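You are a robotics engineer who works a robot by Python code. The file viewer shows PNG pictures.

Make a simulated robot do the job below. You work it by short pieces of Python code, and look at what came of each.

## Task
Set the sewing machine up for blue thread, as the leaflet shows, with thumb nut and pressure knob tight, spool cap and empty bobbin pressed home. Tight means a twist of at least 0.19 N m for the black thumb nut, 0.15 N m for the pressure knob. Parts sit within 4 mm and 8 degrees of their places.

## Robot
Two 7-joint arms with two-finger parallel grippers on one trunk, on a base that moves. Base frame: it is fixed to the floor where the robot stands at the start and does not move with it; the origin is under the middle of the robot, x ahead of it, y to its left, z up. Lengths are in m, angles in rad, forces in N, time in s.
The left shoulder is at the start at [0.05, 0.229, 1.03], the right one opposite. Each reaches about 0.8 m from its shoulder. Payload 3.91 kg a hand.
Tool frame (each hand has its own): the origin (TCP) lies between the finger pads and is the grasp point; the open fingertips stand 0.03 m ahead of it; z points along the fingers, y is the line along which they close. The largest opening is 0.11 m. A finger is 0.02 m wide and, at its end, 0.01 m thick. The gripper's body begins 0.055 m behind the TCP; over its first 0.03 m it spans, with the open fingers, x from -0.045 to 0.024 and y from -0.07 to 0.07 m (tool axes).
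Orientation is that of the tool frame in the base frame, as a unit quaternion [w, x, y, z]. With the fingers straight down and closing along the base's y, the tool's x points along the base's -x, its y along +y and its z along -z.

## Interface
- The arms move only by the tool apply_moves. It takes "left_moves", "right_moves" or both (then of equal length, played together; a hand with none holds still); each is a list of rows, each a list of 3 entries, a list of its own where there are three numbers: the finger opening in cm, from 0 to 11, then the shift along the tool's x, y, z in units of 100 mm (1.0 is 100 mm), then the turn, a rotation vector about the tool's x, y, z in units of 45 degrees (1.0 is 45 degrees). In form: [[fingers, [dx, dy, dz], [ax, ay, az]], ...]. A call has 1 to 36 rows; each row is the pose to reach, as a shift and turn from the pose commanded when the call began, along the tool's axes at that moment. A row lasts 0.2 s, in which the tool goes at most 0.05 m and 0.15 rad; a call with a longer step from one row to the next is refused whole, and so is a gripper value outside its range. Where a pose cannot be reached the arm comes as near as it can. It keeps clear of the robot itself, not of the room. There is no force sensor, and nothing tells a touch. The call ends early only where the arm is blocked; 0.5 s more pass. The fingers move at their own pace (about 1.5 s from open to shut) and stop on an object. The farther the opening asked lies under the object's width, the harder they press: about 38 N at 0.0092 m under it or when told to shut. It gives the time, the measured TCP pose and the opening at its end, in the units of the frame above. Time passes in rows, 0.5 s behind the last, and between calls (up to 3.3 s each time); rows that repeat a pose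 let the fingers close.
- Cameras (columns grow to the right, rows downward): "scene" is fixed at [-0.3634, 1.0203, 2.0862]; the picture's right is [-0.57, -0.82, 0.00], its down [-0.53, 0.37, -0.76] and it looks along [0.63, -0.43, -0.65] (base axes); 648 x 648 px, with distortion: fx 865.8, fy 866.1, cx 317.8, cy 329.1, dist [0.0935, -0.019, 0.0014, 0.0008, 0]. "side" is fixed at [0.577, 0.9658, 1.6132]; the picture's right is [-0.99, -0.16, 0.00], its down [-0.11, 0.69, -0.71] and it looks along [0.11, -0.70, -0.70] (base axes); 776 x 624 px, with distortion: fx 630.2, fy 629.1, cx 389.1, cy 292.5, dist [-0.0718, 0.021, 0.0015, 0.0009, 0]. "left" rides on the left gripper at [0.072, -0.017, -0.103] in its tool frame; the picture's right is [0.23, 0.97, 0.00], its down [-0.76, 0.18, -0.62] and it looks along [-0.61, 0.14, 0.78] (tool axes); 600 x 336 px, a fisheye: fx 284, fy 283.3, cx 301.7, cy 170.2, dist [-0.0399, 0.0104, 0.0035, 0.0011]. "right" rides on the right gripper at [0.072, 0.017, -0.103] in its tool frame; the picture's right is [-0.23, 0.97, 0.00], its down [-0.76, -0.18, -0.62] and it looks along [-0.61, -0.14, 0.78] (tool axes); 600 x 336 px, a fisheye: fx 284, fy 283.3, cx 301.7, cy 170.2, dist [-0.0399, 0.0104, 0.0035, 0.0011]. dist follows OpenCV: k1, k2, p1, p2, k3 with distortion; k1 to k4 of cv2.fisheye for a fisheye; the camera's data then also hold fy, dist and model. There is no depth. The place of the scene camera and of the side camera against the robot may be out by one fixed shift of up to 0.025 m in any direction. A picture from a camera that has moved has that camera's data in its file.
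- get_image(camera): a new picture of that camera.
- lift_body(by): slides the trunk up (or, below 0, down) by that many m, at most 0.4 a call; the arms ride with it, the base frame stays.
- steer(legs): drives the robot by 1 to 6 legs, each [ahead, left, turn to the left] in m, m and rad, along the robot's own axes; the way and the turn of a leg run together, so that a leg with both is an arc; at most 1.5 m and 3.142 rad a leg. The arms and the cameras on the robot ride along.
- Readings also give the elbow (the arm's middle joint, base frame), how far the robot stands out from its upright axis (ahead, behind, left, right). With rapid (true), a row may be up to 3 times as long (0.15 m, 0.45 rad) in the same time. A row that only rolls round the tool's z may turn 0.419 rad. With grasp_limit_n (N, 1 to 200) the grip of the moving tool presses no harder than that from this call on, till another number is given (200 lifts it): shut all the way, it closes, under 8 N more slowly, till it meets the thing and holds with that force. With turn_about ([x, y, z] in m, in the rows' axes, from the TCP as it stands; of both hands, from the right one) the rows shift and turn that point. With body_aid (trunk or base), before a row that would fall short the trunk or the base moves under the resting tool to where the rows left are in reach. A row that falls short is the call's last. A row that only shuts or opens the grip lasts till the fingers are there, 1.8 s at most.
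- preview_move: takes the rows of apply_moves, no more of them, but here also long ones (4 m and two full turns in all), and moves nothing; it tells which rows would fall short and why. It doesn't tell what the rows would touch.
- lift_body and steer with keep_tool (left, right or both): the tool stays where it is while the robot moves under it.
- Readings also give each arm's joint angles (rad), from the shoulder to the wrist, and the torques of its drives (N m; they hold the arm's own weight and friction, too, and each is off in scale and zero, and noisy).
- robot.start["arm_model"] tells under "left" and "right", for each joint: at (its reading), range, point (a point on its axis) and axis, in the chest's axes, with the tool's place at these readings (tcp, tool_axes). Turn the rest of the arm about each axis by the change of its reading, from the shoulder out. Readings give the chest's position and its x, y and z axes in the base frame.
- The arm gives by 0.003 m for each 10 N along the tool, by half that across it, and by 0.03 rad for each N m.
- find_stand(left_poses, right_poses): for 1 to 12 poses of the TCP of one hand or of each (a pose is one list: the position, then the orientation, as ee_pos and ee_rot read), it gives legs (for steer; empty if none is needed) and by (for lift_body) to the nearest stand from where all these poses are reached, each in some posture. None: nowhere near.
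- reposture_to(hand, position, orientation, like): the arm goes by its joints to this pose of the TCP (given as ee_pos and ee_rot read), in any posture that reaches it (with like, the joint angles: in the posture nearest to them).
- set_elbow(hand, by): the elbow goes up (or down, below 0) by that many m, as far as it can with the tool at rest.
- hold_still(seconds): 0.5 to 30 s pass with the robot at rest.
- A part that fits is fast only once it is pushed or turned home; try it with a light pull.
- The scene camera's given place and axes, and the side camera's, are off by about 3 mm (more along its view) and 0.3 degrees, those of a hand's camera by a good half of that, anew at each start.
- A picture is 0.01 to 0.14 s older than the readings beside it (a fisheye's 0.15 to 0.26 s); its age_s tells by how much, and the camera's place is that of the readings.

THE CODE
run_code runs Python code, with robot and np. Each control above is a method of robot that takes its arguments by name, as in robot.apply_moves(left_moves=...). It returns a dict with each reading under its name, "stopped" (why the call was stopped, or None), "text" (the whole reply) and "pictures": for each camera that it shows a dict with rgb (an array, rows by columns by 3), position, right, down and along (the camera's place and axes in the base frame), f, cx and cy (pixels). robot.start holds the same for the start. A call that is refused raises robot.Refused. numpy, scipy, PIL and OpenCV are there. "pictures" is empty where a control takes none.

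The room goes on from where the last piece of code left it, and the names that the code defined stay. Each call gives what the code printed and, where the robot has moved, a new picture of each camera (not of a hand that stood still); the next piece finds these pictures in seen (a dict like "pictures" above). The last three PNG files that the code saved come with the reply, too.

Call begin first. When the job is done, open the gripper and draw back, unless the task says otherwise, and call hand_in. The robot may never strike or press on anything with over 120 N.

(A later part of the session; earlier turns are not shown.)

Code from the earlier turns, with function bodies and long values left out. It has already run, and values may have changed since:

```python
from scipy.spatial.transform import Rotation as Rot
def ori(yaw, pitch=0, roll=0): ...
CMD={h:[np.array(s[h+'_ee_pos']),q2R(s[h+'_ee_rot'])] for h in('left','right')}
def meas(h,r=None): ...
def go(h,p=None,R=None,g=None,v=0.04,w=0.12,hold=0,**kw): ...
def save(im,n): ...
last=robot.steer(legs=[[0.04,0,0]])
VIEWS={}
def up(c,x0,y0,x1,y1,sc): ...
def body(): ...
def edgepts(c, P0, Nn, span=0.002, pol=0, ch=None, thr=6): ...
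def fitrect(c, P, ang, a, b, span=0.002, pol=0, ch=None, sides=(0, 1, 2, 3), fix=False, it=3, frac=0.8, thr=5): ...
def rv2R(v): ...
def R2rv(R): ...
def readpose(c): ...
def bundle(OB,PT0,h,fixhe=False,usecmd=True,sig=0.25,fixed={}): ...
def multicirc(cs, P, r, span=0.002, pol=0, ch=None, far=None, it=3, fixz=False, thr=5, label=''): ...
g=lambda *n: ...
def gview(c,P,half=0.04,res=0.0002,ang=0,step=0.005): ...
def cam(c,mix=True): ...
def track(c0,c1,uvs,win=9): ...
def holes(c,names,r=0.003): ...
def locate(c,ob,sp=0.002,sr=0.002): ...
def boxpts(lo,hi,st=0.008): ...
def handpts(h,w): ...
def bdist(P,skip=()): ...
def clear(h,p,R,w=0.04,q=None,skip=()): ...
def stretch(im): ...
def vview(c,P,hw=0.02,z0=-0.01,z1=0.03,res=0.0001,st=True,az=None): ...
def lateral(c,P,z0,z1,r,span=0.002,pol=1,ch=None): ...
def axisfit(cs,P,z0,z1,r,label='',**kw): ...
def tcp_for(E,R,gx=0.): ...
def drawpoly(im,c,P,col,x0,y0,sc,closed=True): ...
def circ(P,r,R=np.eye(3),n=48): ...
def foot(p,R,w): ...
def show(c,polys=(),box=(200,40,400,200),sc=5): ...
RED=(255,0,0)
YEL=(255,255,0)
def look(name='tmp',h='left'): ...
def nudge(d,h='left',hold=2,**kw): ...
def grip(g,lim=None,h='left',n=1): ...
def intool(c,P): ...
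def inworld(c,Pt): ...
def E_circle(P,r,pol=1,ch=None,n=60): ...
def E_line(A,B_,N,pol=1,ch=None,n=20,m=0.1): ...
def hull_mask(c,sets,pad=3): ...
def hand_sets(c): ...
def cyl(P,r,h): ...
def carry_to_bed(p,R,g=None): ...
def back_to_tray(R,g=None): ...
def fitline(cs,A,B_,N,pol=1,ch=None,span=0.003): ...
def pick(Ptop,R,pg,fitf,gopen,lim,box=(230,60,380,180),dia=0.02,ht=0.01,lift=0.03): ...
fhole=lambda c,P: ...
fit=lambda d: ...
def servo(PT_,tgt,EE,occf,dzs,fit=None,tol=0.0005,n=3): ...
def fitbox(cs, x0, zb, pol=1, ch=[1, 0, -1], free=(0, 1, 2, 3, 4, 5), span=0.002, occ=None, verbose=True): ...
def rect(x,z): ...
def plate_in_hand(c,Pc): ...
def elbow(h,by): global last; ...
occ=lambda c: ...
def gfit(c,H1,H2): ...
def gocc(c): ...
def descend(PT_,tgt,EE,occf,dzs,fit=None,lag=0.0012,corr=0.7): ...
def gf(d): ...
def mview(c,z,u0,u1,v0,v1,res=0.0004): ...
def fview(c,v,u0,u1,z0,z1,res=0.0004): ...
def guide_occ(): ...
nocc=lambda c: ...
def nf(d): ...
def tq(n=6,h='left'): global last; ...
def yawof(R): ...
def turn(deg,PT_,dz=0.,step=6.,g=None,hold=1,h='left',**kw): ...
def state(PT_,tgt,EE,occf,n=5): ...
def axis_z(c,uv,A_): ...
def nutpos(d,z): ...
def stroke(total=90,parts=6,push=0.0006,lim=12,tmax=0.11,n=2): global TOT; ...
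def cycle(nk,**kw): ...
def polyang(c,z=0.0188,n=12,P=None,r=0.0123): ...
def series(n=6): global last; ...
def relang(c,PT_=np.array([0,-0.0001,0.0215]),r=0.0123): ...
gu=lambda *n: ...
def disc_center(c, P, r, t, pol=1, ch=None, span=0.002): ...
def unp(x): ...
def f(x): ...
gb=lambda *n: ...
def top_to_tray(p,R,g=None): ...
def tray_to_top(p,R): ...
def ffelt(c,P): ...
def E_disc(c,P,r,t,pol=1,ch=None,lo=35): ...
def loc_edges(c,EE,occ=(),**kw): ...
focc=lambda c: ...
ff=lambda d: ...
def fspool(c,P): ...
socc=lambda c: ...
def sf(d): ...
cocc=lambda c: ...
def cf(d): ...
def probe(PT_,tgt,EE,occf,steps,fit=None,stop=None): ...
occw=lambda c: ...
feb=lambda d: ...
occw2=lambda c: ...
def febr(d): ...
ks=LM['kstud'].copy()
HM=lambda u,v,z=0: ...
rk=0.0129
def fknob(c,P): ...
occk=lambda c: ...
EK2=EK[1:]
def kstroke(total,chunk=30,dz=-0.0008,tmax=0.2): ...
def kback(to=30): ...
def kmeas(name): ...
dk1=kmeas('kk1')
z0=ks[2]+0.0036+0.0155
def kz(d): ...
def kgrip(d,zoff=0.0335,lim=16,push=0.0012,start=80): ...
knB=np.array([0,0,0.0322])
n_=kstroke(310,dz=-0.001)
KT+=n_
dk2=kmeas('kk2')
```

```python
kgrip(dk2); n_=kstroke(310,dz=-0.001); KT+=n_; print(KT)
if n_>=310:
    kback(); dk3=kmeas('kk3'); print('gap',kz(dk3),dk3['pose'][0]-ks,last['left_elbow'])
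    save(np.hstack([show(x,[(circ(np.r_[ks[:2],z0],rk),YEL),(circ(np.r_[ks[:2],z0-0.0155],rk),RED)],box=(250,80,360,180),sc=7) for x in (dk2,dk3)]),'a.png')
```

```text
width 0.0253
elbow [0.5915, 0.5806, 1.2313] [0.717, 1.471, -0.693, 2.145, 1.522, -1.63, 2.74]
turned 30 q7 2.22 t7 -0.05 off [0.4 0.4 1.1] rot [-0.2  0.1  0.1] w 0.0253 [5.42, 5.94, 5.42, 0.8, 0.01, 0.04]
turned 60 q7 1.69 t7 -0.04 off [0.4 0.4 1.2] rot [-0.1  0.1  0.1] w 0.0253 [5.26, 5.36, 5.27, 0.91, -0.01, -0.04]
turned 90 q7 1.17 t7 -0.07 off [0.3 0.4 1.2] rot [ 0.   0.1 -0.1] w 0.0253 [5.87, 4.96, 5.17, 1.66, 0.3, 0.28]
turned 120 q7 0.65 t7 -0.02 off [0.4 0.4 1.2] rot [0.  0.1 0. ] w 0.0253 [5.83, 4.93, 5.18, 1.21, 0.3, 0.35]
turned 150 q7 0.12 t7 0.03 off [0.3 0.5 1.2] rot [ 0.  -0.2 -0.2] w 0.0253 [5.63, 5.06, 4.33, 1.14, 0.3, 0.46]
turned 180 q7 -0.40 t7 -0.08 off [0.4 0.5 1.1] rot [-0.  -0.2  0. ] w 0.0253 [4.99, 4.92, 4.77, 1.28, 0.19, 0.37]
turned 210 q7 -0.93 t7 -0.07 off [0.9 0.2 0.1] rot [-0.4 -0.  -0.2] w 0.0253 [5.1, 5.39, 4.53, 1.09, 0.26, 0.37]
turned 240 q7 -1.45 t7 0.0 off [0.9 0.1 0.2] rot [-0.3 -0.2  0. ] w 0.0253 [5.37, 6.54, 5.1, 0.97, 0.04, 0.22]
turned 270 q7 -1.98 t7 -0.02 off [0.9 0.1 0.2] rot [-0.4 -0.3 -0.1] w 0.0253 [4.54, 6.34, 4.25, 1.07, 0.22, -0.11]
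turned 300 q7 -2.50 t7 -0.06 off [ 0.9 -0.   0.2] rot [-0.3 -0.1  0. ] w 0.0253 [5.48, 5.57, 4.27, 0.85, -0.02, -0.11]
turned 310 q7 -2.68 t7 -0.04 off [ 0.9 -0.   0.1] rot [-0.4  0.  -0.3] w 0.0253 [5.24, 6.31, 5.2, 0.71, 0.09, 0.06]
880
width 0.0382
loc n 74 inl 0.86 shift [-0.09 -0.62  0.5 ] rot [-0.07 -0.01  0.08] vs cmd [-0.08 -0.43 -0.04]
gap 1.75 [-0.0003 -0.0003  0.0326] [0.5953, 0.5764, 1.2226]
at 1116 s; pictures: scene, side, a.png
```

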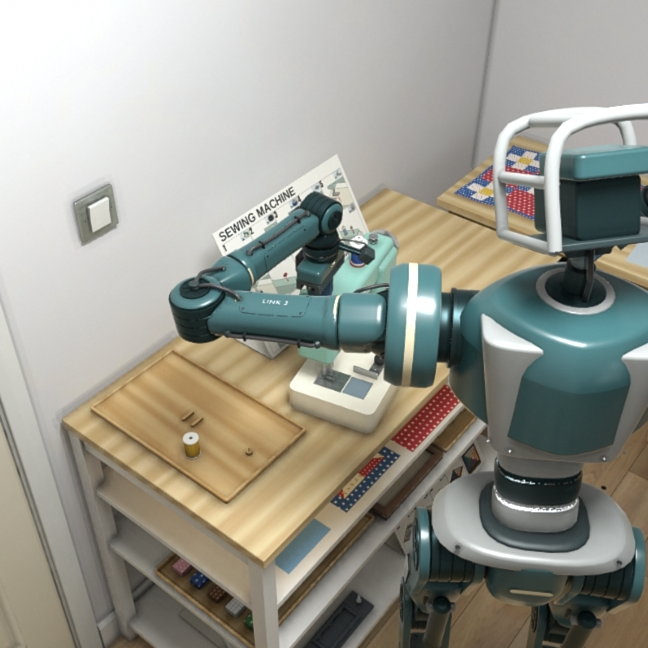

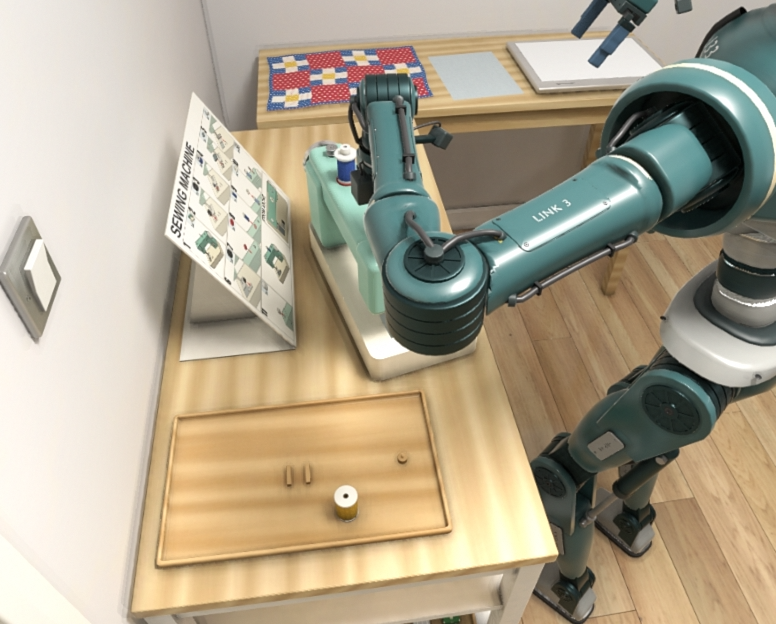

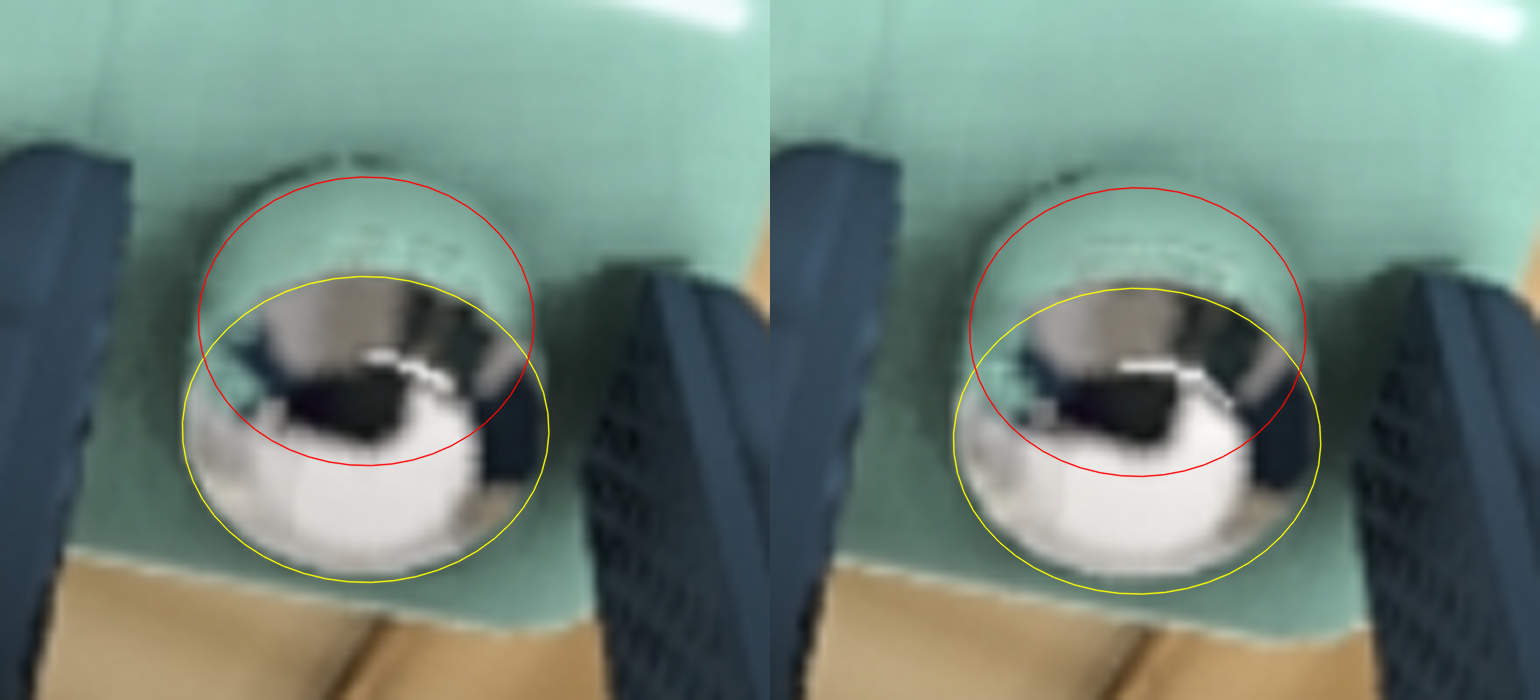

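```python
kgrip(dk3,zoff=0.0328); n_=kstroke(310,dz=-0.001,tmax=0.17); KT+=n_; print(KT)
if n_>=310:
    kback(); dk4=kmeas('kk4'); print('gap',kz(dk4),dk4['pose'][0]-ks,last['left_elbow'])
    save(np.hstack([show(x,[(circ(np.r_[ks[:2],z0],rk),YEL),(circ(np.r_[ks[:2],z0-0.0155],rk),RED)],box=(250,80,360,180),sc=7) for x in (dk3,dk4)]),'a.png')
```

```text
width 0.0254
elbow [0.5937, 0.5775, 1.2217] [0.593, 1.445, -0.557, 2.143, 1.504, -1.662, 2.742]
turned 30 q7 2.21 t7 -0.1 off [-0.  -0.9  0.9] rot [ 0.  -0.1 -0.1] w 0.0254 [5.71, 7.02, 5.05, 0.76, 0.06, 0.08]
turned 60 q7 1.69 t7 0.0 off [-0.1 -0.8  0.9] rot [ 0.  -0.2  0. ] w 0.0254 [5.86, 6.5, 5.25, 0.93, 0.08, 0.03]
turned 90 q7 1.17 t7 -0.07 off [-0.1 -0.6  0.9] rot [-0.1 -0.2  0. ] w 0.0254 [5.87, 6.44, 5.11, 0.68, 0.0, 0.05]
turned 120 q7 0.64 t7 -0.07 off [-0.1 -0.5  0.8] rot [-0.1 -0.1 -0.2] w 0.0254 [5.9, 6.79, 5.09, 1.08, 0.05, 0.11]
turned 150 q7 0.12 t7 -0.09 off [ 0.1 -0.4  0.9] rot [-0.2 -0.  -0.2] w 0.0254 [5.63, 6.33, 5.11, 0.72, 0.04, 0.04]
turned 180 q7 -0.41 t7 -0.07 off [ 0.2 -0.4  0.9] rot [-0.2  0.   0. ] w 0.0254 [5.78, 6.31, 4.86, 0.8, -0.01, -0.03]
turned 210 q7 -0.93 t7 -0.09 off [-0.6  0.4  1.3] rot [-0.   0.1  0.2] w 0.0254 [6.3, 5.9, 4.98, 1.01, 0.06, -0.06]
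turned 240 q7 -1.46 t7 -0.03 off [-0.5  0.3  1.3] rot [-0.   0.1 -0.2] w 0.0254 [5.85, 6.62, 5.14, 1.04, -0.03, 0.0]
turned 270 q7 -1.97 t7 -0.05 off [-0.5  0.1  1.3] rot [0.  0.1 0. ] w 0.0254 [5.93, 6.7, 5.09, 0.83, 0.01, 0.01]
turned 300 q7 -2.50 t7 -0.01 off [-0.6 -0.   1.2] rot [0.3 0.  0. ] w 0.0254 [5.9, 6.33, 4.86, 0.75, 0.04, -0.07]
turned 310 q7 -2.68 t7 -0.01 off [-0.6 -0.   1.3] rot [ 0.2  0.1 -0.2] w 0.0254 [5.97, 6.63, 5.18, 1.13, 0.08, -0.06]
1190
width 0.0381
loc n 73 inl 0.85 shift [-0.14 -0.37 -0.01] rot [-0.04 -0.02  0.06] vs cmd [-0.46 -0.5  -0.33]
gap 1.04 [-0.0004 -0.0001  0.0319] [0.5931, 0.5794, 1.2165]
at 1135 s; pictures: scene, side, a.png
```

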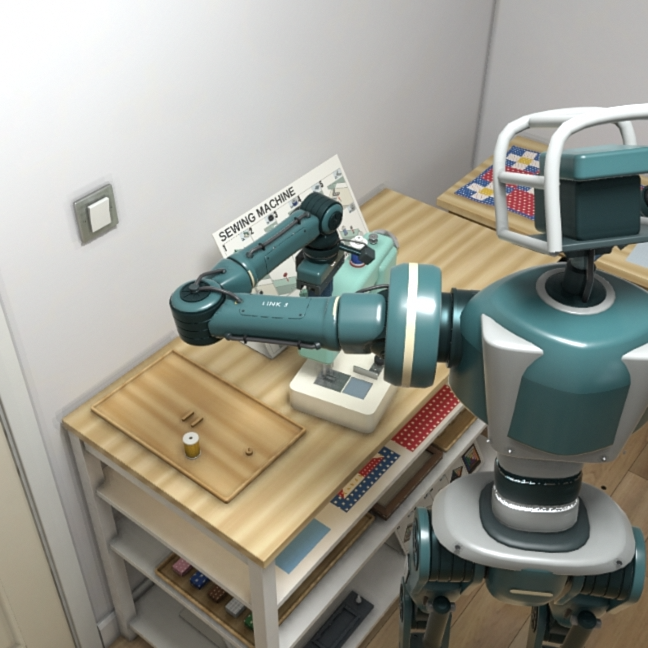

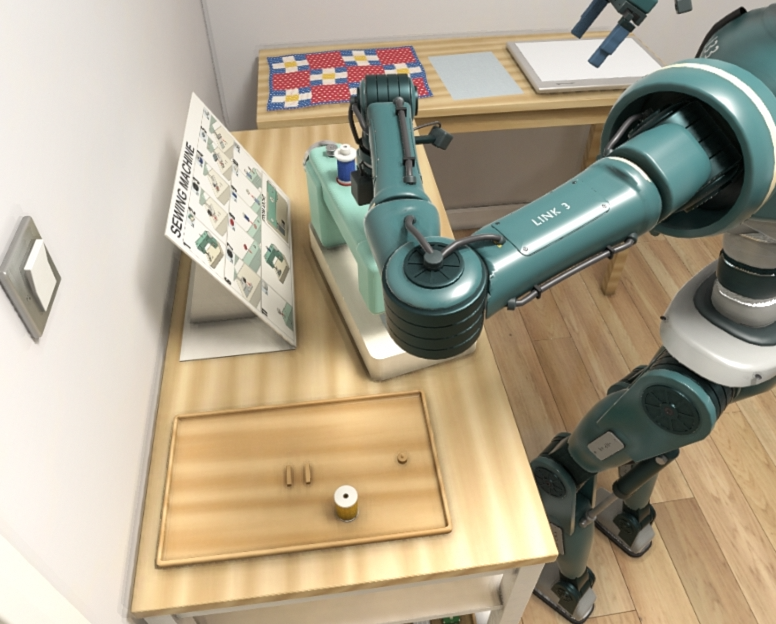

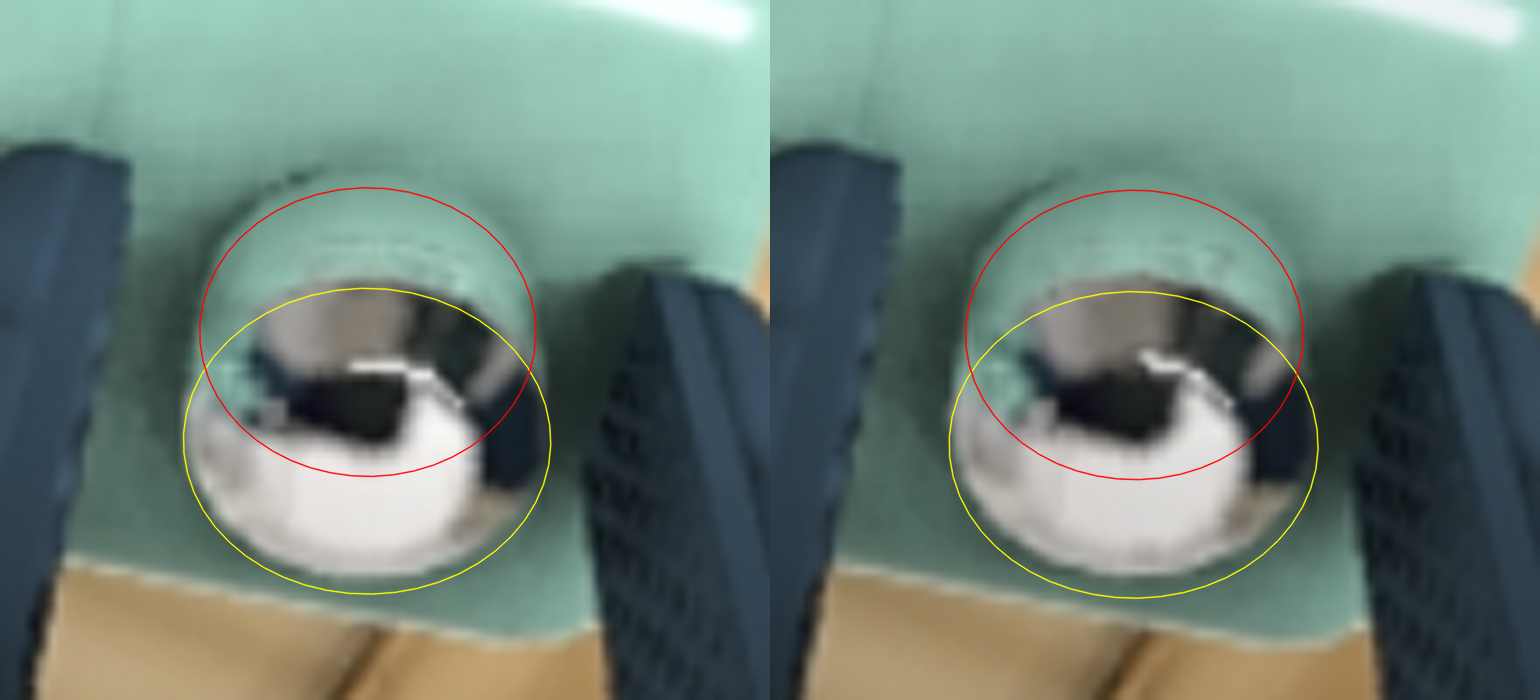

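```python
kgrip(dk4,zoff=0.0324,lim=20); n_=kstroke(310,chunk=20,dz=-0.001,tmax=0.16); KT+=n_; print(KT)
if n_>=310:
    kback(); dk5=kmeas('kk5'); print('gap',kz(dk5),dk5['pose'][0]-ks,last['left_elbow'])
    save(np.hstack([show(x,[(circ(np.r_[ks[:2],z0],rk),YEL),(circ(np.r_[ks[:2],z0-0.0155],rk),RED)],box=(250,80,360,180),sc=7) for x in (dk4,dk5)]),'a.png')
```

```text
width 0.025
elbow [0.5931, 0.5794, 1.2165] [0.517, 1.436, -0.471, 2.143, 1.499, -1.67, 2.735]
turned 20 q7 2.39 t7 -0.04 off [-0.1  0.6  0.8] rot [-0.3 -0.   0.2] w 0.025 [5.78, 6.85, 4.44, 0.76, -0.01, 0.11]
turned 40 q7 2.04 t7 -0.03 off [-0.1  0.6  0.8] rot [-0.1  0.1  0.2] w 0.025 [5.84, 6.18, 4.54, 0.51, -0.03, 0.02]
turned 60 q7 1.69 t7 -0.01 off [-0.1  0.6  0.8] rot [-0.2  0.2  0.3] w 0.025 [5.5, 6.75, 4.18, 0.89, 0.01, 0.1]
turned 80 q7 1.34 t7 -0.03 off [-0.1  0.7  0.8] rot [0.  0.1 0.2] w 0.025 [5.43, 6.96, 4.7, 1.03, 0.0, 0.15]
turned 100 q7 0.99 t7 -0.06 off [-0.1  0.7  0.8] rot [-0.1  0.1  0.3] w 0.025 [5.88, 6.02, 4.26, 1.02, 0.01, -0.04]
turned 120 q7 0.64 t7 -0.09 off [-0.1  0.7  0.8] rot [-0.1  0.1  0.1] w 0.025 [5.45, 6.44, 4.25, 0.85, 0.09, 0.05]
turned 140 q7 0.29 t7 -0.07 off [-0.2  0.8  0.8] rot [-0.2 -0.1  0.3] w 0.025 [5.71, 6.84, 4.39, 0.8, 0.04, 0.03]
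turned 160 q7 -0.06 t7 -0.05 off [-0.1  0.9  0.8] rot [-0.4  0.   0.2] w 0.025 [5.56, 6.97, 4.42, 0.72, -0.06, -0.02]
turned 180 q7 -0.41 t7 -0.09 off [-0.3  0.1  1.4] rot [-0.2  0.   0.2] w 0.025 [5.27, 6.49, 4.35, 1.11, -0.16, -0.26]
turned 200 q7 -0.75 t7 -0.08 off [-0.2  0.1  1.5] rot [-0.2 -0.1  0.3] w 0.025 [5.27, 6.72, 4.38, 0.91, 0.01, -0.07]
turned 220 q7 -1.11 t7 -0.12 off [-0.1  0.1  1.4] rot [-0.3  0.  -0. ] w 0.025 [5.61, 7.2, 4.36, 0.97, -0.02, -0.03]
turned 240 q7 -1.45 t7 -0.15 off [-0.   0.1  1.2] rot [-0.1 -0.   0.5] w 0.0254 [5.54, 6.79, 4.32, 1.31, -0.07, -0.01]
turned 260 q7 -1.80 t7 -0.25 off [-0.2  0.   0. ] rot [-0.2 -0.   0.5] w 0.0248 [5.76, 6.84, 5.0, 0.86, 0.03, -0.13]
1450
at 1148 s; pictures: scene, left, side
```

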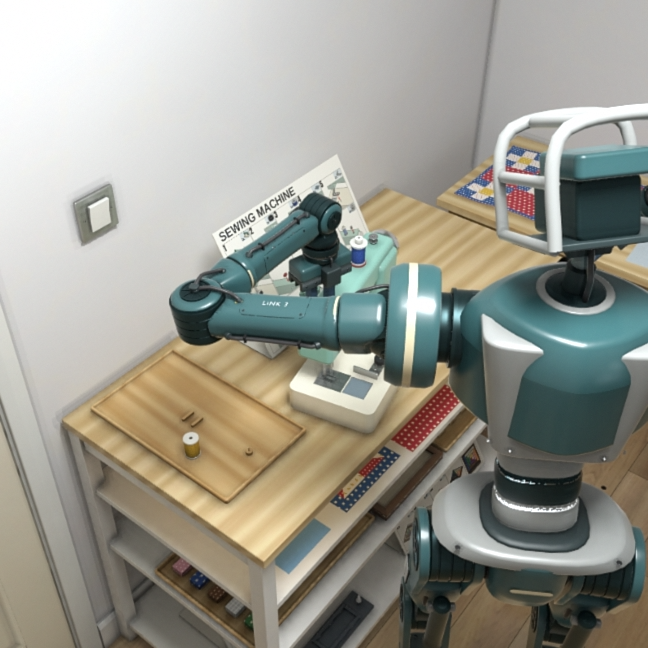

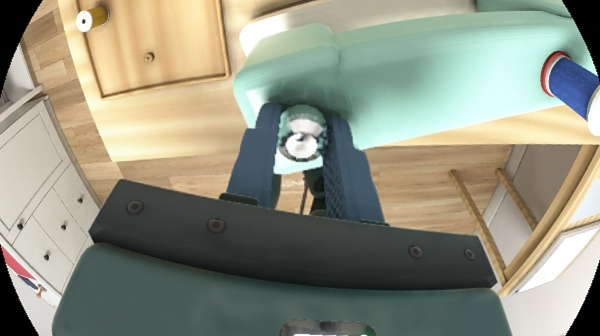

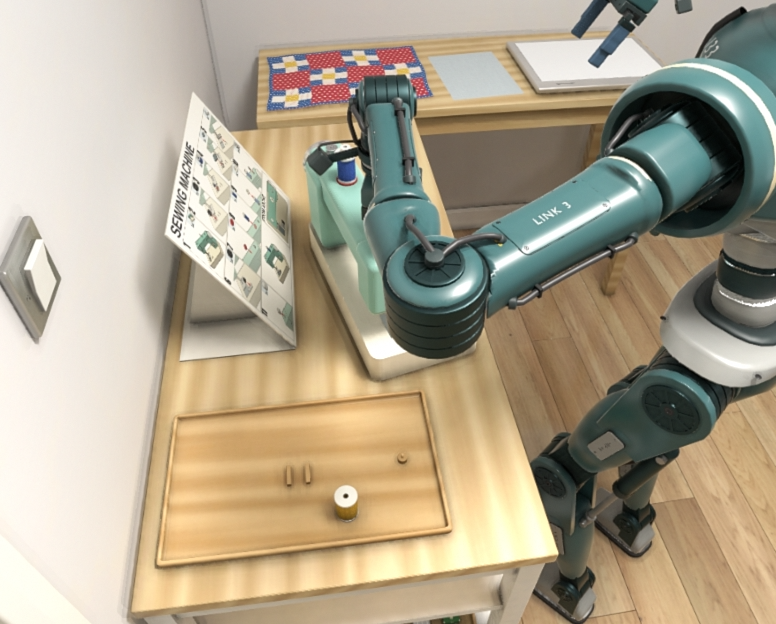

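```python
print(series(3))
grip(0,200,n=3)
for i in range(10):
    r=turn(-5,knB,step=5,hold=0); KT+=5
    t7=last['left_joint torques'][6]; p=meas('left'); yerr=np.degrees(Rot.from_matrix(p[1]@CMD['left'][1].T).as_rotvec())
    print(KT,'q7 %.2f'%last['left_joint angles'][6],'t7',t7,'rot',yerr.round(1),'w',last['left_gripper_width'])
    if r['stopped'] or t7<-0.45: break
print(series(5))
```

```text
[-0.25, -0.27, -0.24, -0.21]
width 0.0245
1455 q7 -1.88 t7 -0.3 rot [-0.2  0.   0.8] w 0.0245
1460 q7 -1.97 t7 -0.45 rot [-0.2  0.   0.8] w 0.0245
1465 q7 -2.05 t7 -0.36 rot [-0.1 -0.1  0.7] w 0.0248
1470 q7 -2.14 t7 -0.38 rot [-0.1 -0.1  0.5] w 0.0249
1475 q7 -2.23 t7 -0.4 rot [-0.1 -0.1  0.8] w 0.025
1480 q7 -2.32 t7 -0.32 rot [-0.1 -0.1  0.3] w 0.025
1485 q7 -2.40 t7 -0.23 rot [0.  0.  0.4] w 0.0249
1490 q7 -2.49 t7 -0.27 rot [-0.  -0.1  0.4] w 0.0248
1495 q7 -2.58 t7 -0.34 rot [0.  0.  0.5] w 0.0247
1500 q7 -2.67 t7 -0.3 rot [0.  0.  0.6] w 0.0246
[-0.3, -0.24, -0.24, -0.19, -0.2, -0.15]
at 1159 s; pictures: scene, left, side
```

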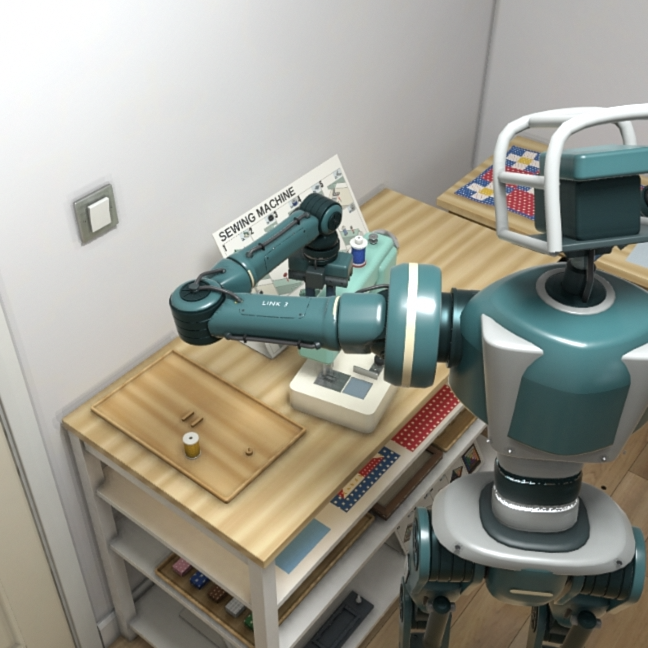

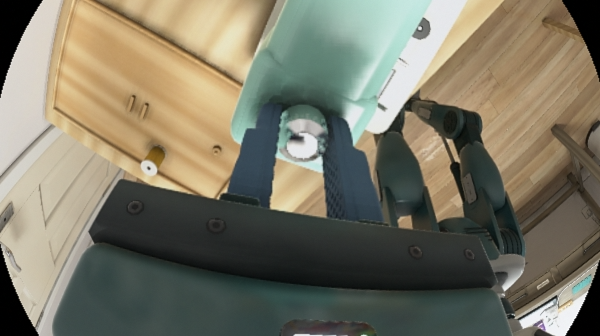

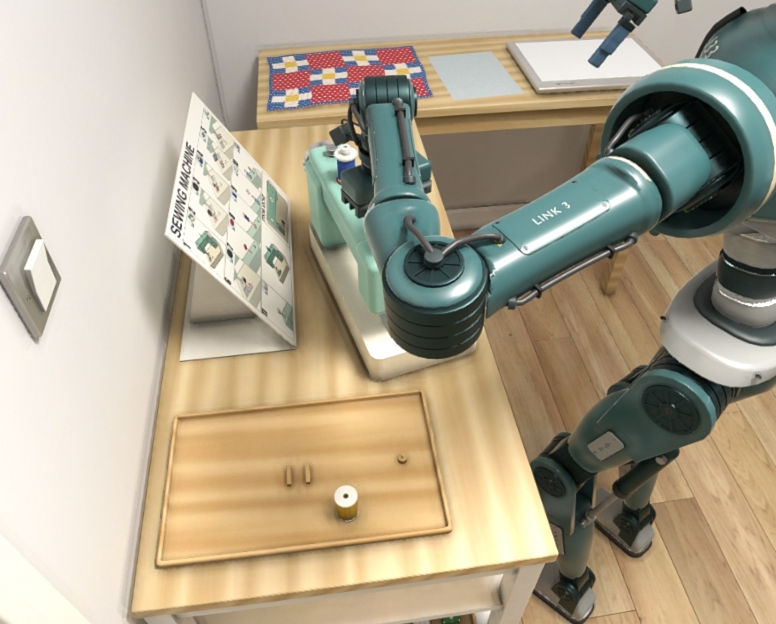

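```python
kback(); dk5=kmeas('kk5'); print('gap',kz(dk5),dk5['pose'][0]-ks,last['left_elbow'])
print('free',series(3))
kgrip(dk5,zoff=0.0318,lim=200,push=0.0005,start=40)
for i in range(9):
    r=turn(-5,knB,step=5,hold=0)
    t7=last['left_joint torques'][6]; p=meas('left'); yerr=np.degrees(Rot.from_matrix(p[1]@CMD['left'][1].T).as_rotvec())
    print(i,'q7 %.2f'%last['left_joint angles'][6],'t7',t7,'rot',yerr.round(1),'w',last['left_gripper_width'])
    if r['stopped'] or t7<-0.5: break
print(series(4))
kback(); dk6=kmeas('kk6'); print('gap',kz(dk6),dk6['pose'][0]-ks)
z1=ks[2]+0.0155
save(np.hstack([show(x,[(circ(np.r_[ks[:2],z1],rk),YEL),(circ(np.r_[ks[:2],z1-0.0155],rk),RED)],box=(250,80,360,180),sc=7) for x in (dk5,dk6)]),'a.png')
```

```text
width 0.0383
loc n 73 inl 0.88 shift [-0.09  0.09  0.24] rot [-0.07 -0.02  0.1 ] vs cmd [ 0.25  0.14 -0.66]
gap 0.39 [0.0007 0.0006 0.0316] [0.5925, 0.5782, 1.2118]
free [-0.05, -0.03, 0.0, 0.04]
width 0.0243
elbow [0.5934, 0.5756, 1.2103] [0.482, 1.421, -0.431, 2.143, 1.487, -1.689, 2.039]
0 q7 1.96 t7 -0.44 rot [0.  0.  0.7] w 0.0243
1 q7 1.87 t7 -0.4 rot [-0.1 -0.1  0.7] w 0.0248
2 q7 1.78 t7 -0.46 rot [ 0.  -0.1  0.4] w 0.0247
3 q7 1.70 t7 -0.39 rot [-0.1  0.1  0.6] w 0.0248
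4 q7 1.61 t7 -0.38 rot [-0.1 -0.   0.4] w 0.0251
5 q7 1.52 t7 -0.34 rot [0.  0.  0.4] w 0.0249
6 q7 1.43 t7 -0.25 rot [-0.1 -0.   0. ] w 0.0248
7 q7 1.34 t7 -0.23 rot [-0.1 -0.   0.2] w 0.0246
8 q7 1.26 t7 -0.4 rot [-0.1  0.   0.5] w 0.025
[-0.4, -0.35, -0.32, -0.26, -0.25]
width 0.0384
loc n 74 inl 0.85 shift [ 0.18  0.01 -0.12] rot [-0.06 -0.01  0.09] vs cmd [ 0.21  0.2  -0.94]
gap 0.43 [-0.      0.0001  0.0325]
at 1179 s; pictures: scene, left, side, a.png
```

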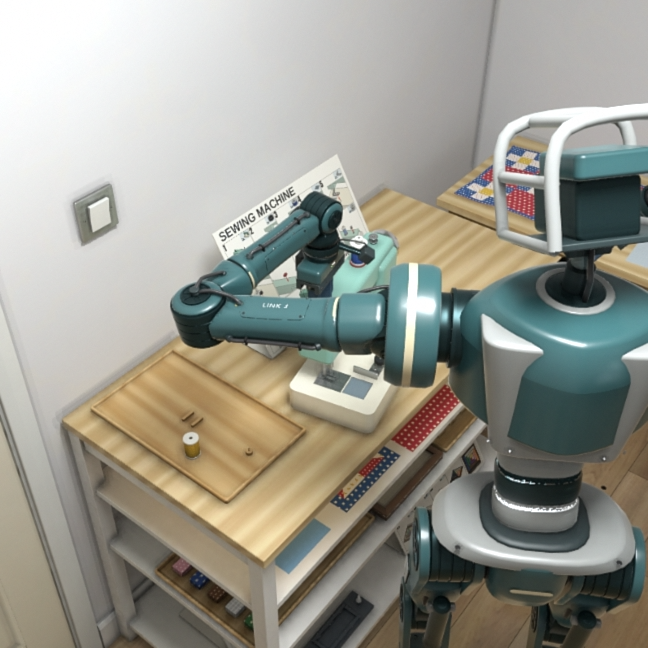

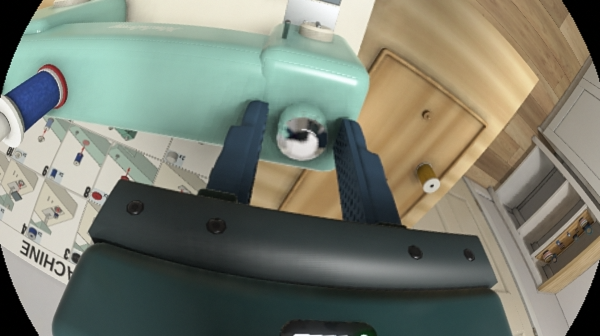

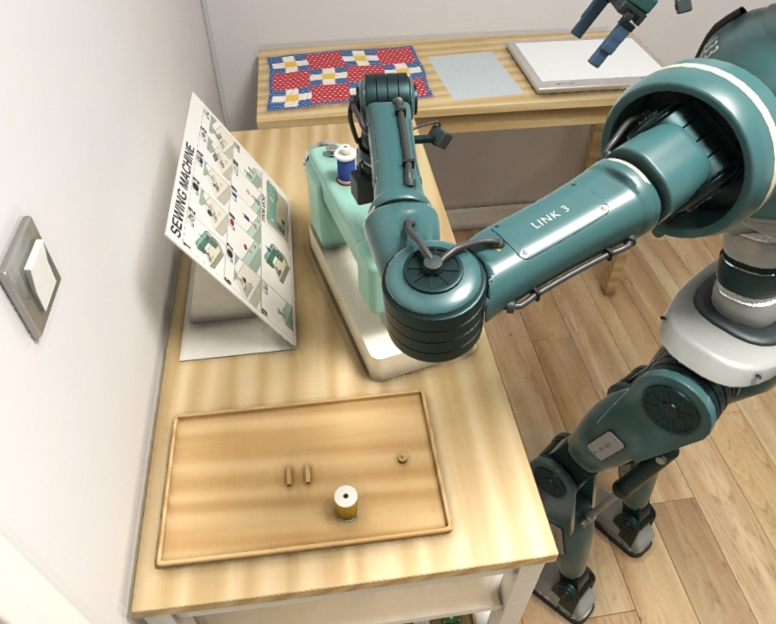

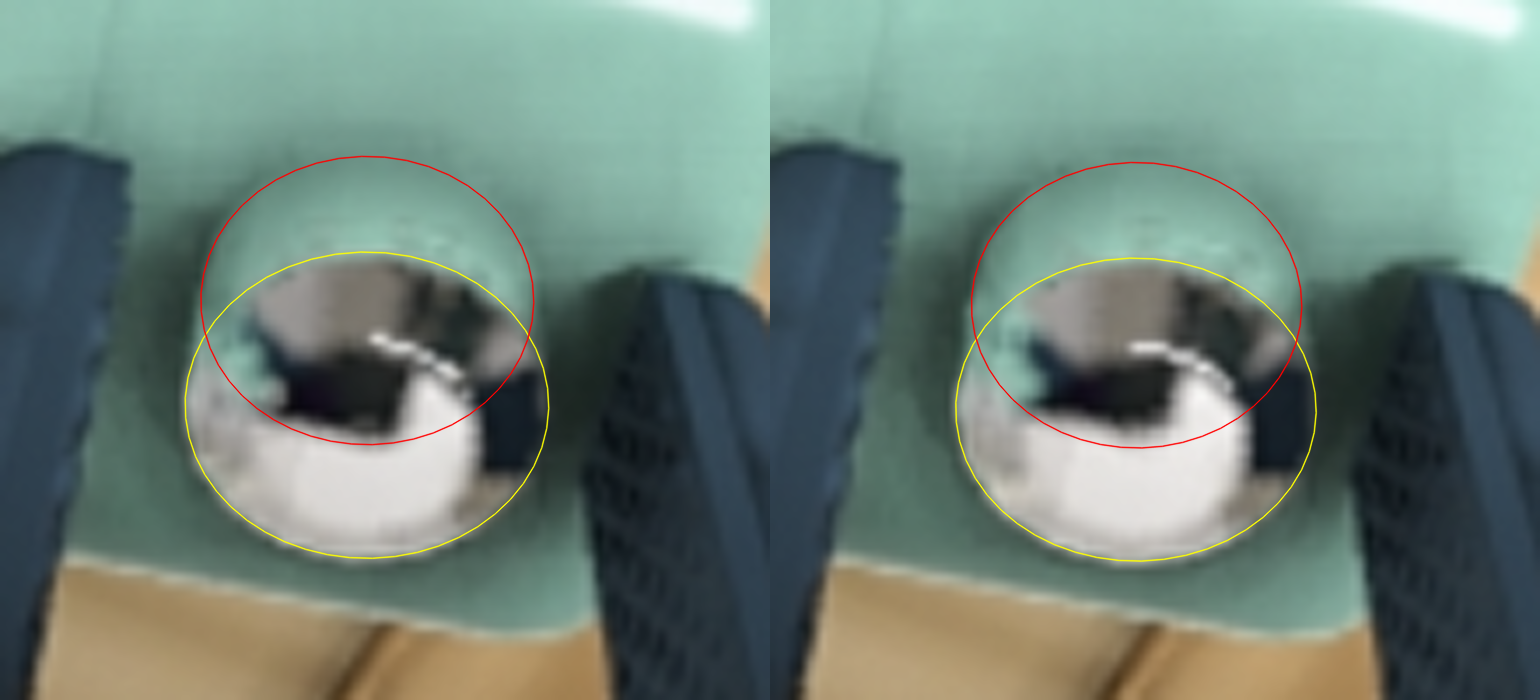

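```python
go('left',CMD['left'][0]+[0,0,0.11],g=6,v=0.025,quiet=True)
pA=np.array([0.66,0.16,1.20]); RA=ori(30,0)
print(clear('left',pA,RA,w=0.06))
go('left',pA,RA,v=0.03,hold=2)
cF=look('final1')
save(up(cF,0,0,600,336,2),'a.png')
print([k for k in VIEWS if 'leaf' in k.lower() or 'lf' in k.lower()], list(VIEWS)[:40])
import glob; print(glob.glob('*.png'))
```

```text
([(0.1134, 'fing', 'spin'), (0.162, 'body', 'spin'), (0.164, 'box', 'spin')], array([ 1.55,  0.96, -1.09,  1.9 ,  1.71, -2.01,  2.2 ]), 0.0)
left t=1182 pos [0.6581 0.1611 1.2006] err mm [-1.9  1.1  0.6] rot err deg [ 0.11  0.03 -0.09] w 0.0596 q [ 1.54  0.95 -1.06  1.9   1.72 -2.03  2.2 ]
[] ['t1', 't2', 't3', 't4', 'b1', 'b2', 'b3', 'b4', 'g1', 'g2', 'y0', 'y1', 'y2', 'y3', 'y4', 'y5', 'y6', 'y7', 'y8', 'y9', 'y10', 'z0', 'z1', 'm0', 'm1', 'm2', 'm3', 'm4', 'm5', 'm6', 'm7', 'tmp', 'k1', 'gd0', 'gd1', 'gd2', 'n0', 'nt0', 'nt1', 'u0']
['a.png', 'c.png', 'b.png']
at 1182 s; pictures: scene, left, side, a.png
```

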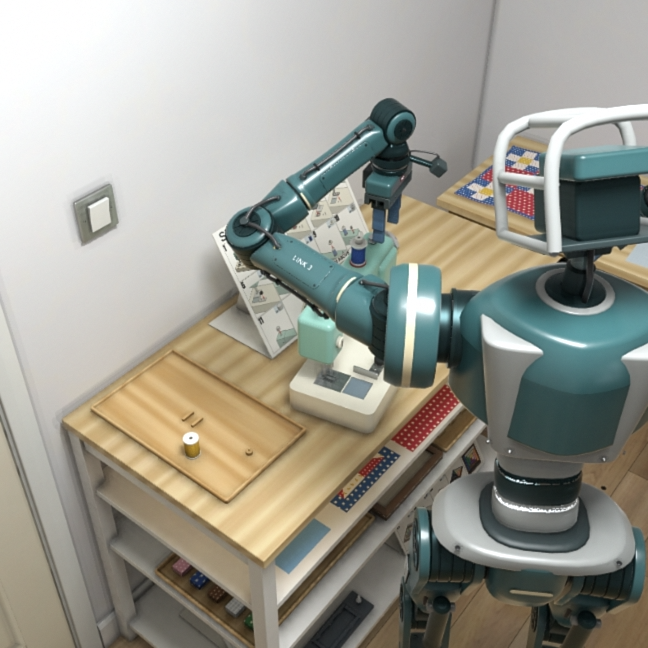

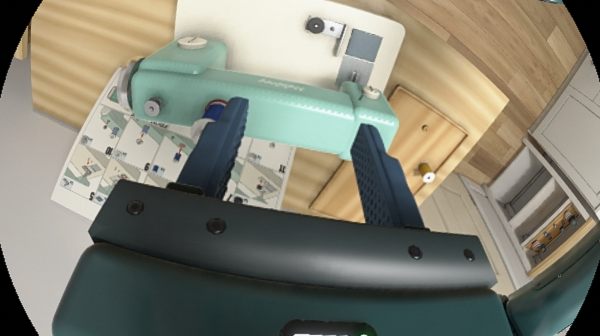

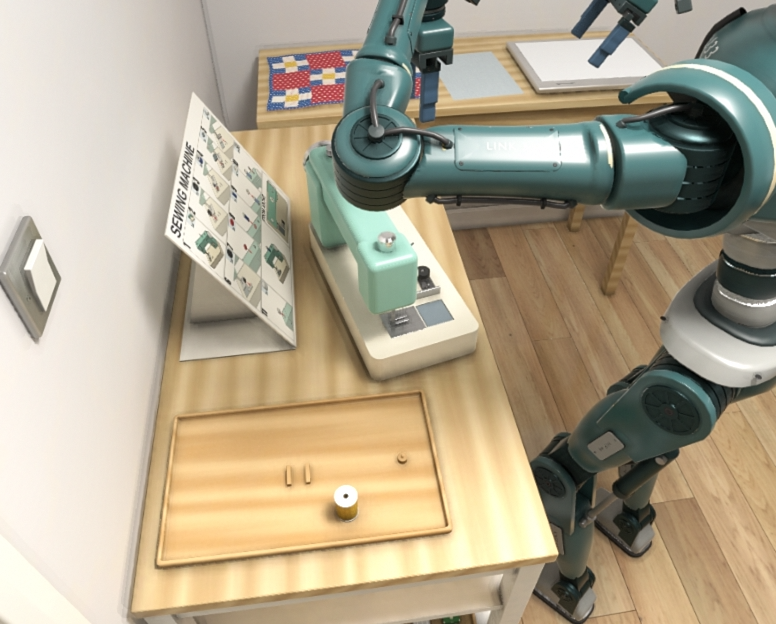

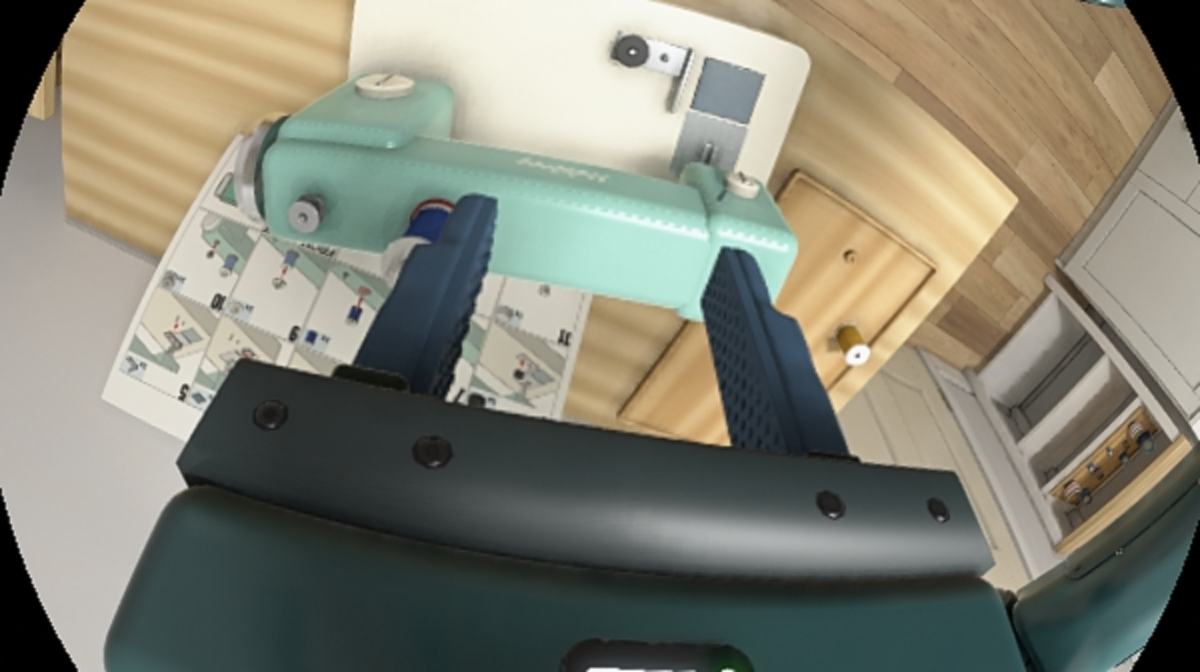

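```python
pB=np.array([0.735,0.22,1.17]); RB=ori(-150,0)
for yw in (30,-15,-60,-105,-150): print(clear('left',pB,ori(yw,0),w=0.11,q=np.array(last['left_joint angles'])+np.r_[np.zeros(6),np.radians(yw-30)]))
go('left',pB,g=10.5,v=0.03,quiet=True)
turn(-180,np.zeros(3),step=15,hold=3)
cL=look('final2')
save(up(cL,0,0,600,336,2),'a.png')
```

```text
([(0.069, 'fing', 'spin'), (0.127, 'body', 'spin'), (0.139, 'box', 'spin')], array([ 1.47,  1.14, -1.09,  1.79,  1.61, -1.96,  1.87]), 0.0)
([(0.0718, 'fing', 'spin'), (0.1271, 'body', 'spin'), (0.132, 'box', 'spin')], array([ 1.47,  1.14, -1.09,  1.79,  1.61, -1.96,  1.08]), 0.0)
([(0.0966, 'fing', 'spin'), (0.133, 'box', 'spin'), (0.1362, 'body', 'spin')], array([ 1.47,  1.14, -1.09,  1.79,  1.61, -1.96,  0.3 ]), 0.0)
([(0.0789, 'fing', 'spin'), (0.1293, 'body', 'spin'), (0.1318, 'box', 'spin')], array([ 1.47,  1.14, -1.09,  1.79,  1.61, -1.96, -0.49]), 0.0)
([(0.069, 'fing', 'spin'), (0.127, 'body', 'spin'), (0.1376, 'box', 'spin')], array([ 1.47,  1.14, -1.09,  1.79,  1.61, -1.96, -1.27]), 0.0)
at 1187 s; pictures: scene, left, side, a.png
```

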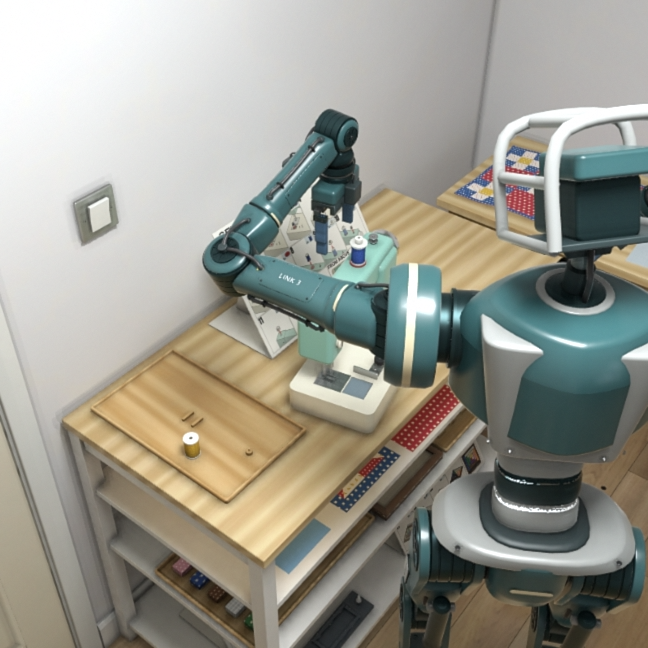

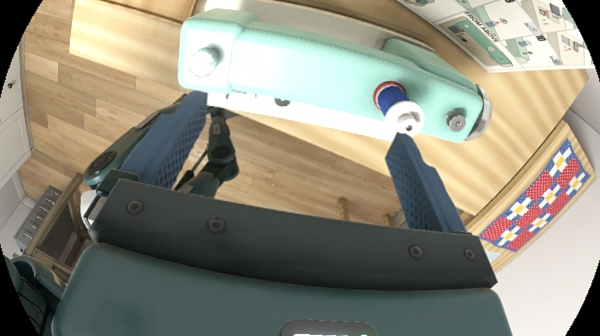

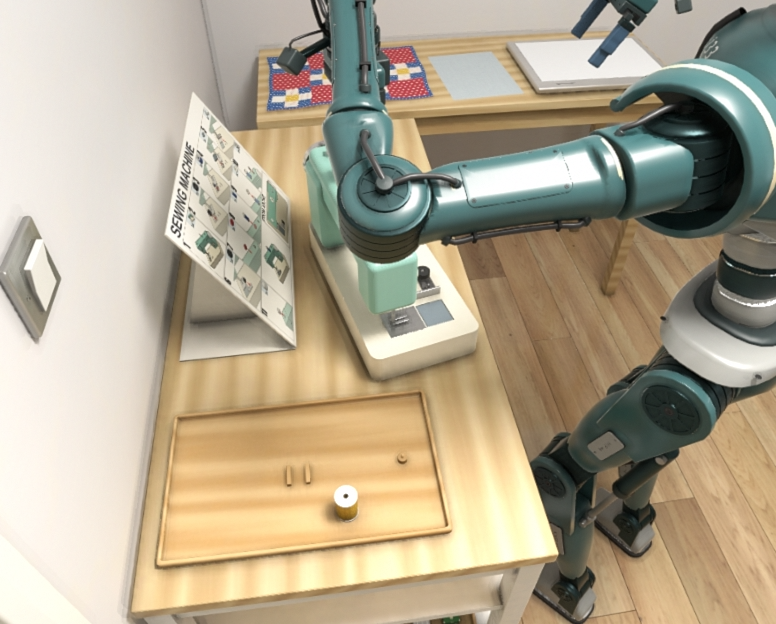

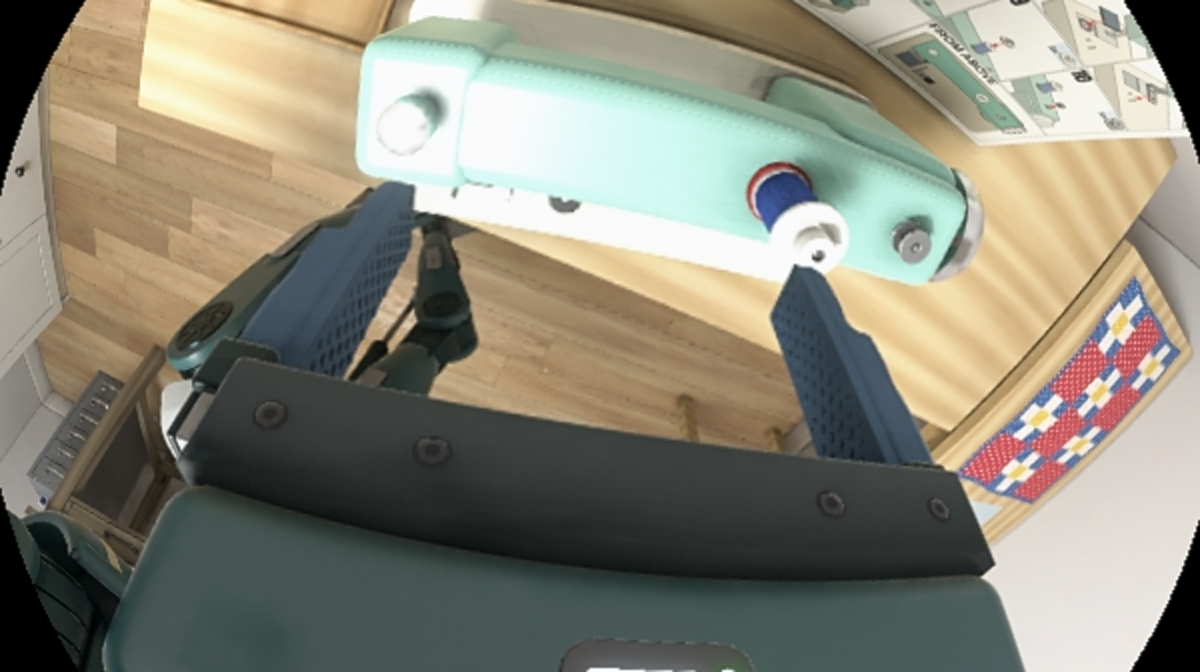

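```python
turn(180,np.zeros(3),step=15,hold=1)
print(ori(30,30)[:,2],ori(30,-30)[:,2])
sg=1 if ori(30,30)[0,2]>0 else -1
pC=np.array([0.76,0.235,1.16]); RC=ori(30,sg*25)
cl=clear('left',pC,RC,w=0.11); print(cl)
if cl[0][0][0]>0.04 and cl[2]<0.002:
    go('left',pC,RC,v=0.02,hold=3)
    cL=look('final3')
    save(up(cL,60,0,560,230,3)[::-1,::-1].copy(),'a.png')
```

```text
[ 0.433  0.25  -0.866] [-0.433 -0.25  -0.866]
([(0.0575, 'fing', 'spin'), (0.1017, 'body', 'spin'), (0.1281, 'cam', 'spin')], array([ 1.53,  1.14, -1.25,  1.94,  1.23, -2.01,  1.89]), 0.0)
left t=1191 pos [0.7596 0.2355 1.1589] err mm [-0.4  0.5 -1.1] rot err deg [-0.31 -0.19 -0.04] w 0.1045 q [ 1.46  1.13 -1.17  1.94  1.2  -2.03  1.88]
at 1191 s; pictures: scene, left, side, a.png
```

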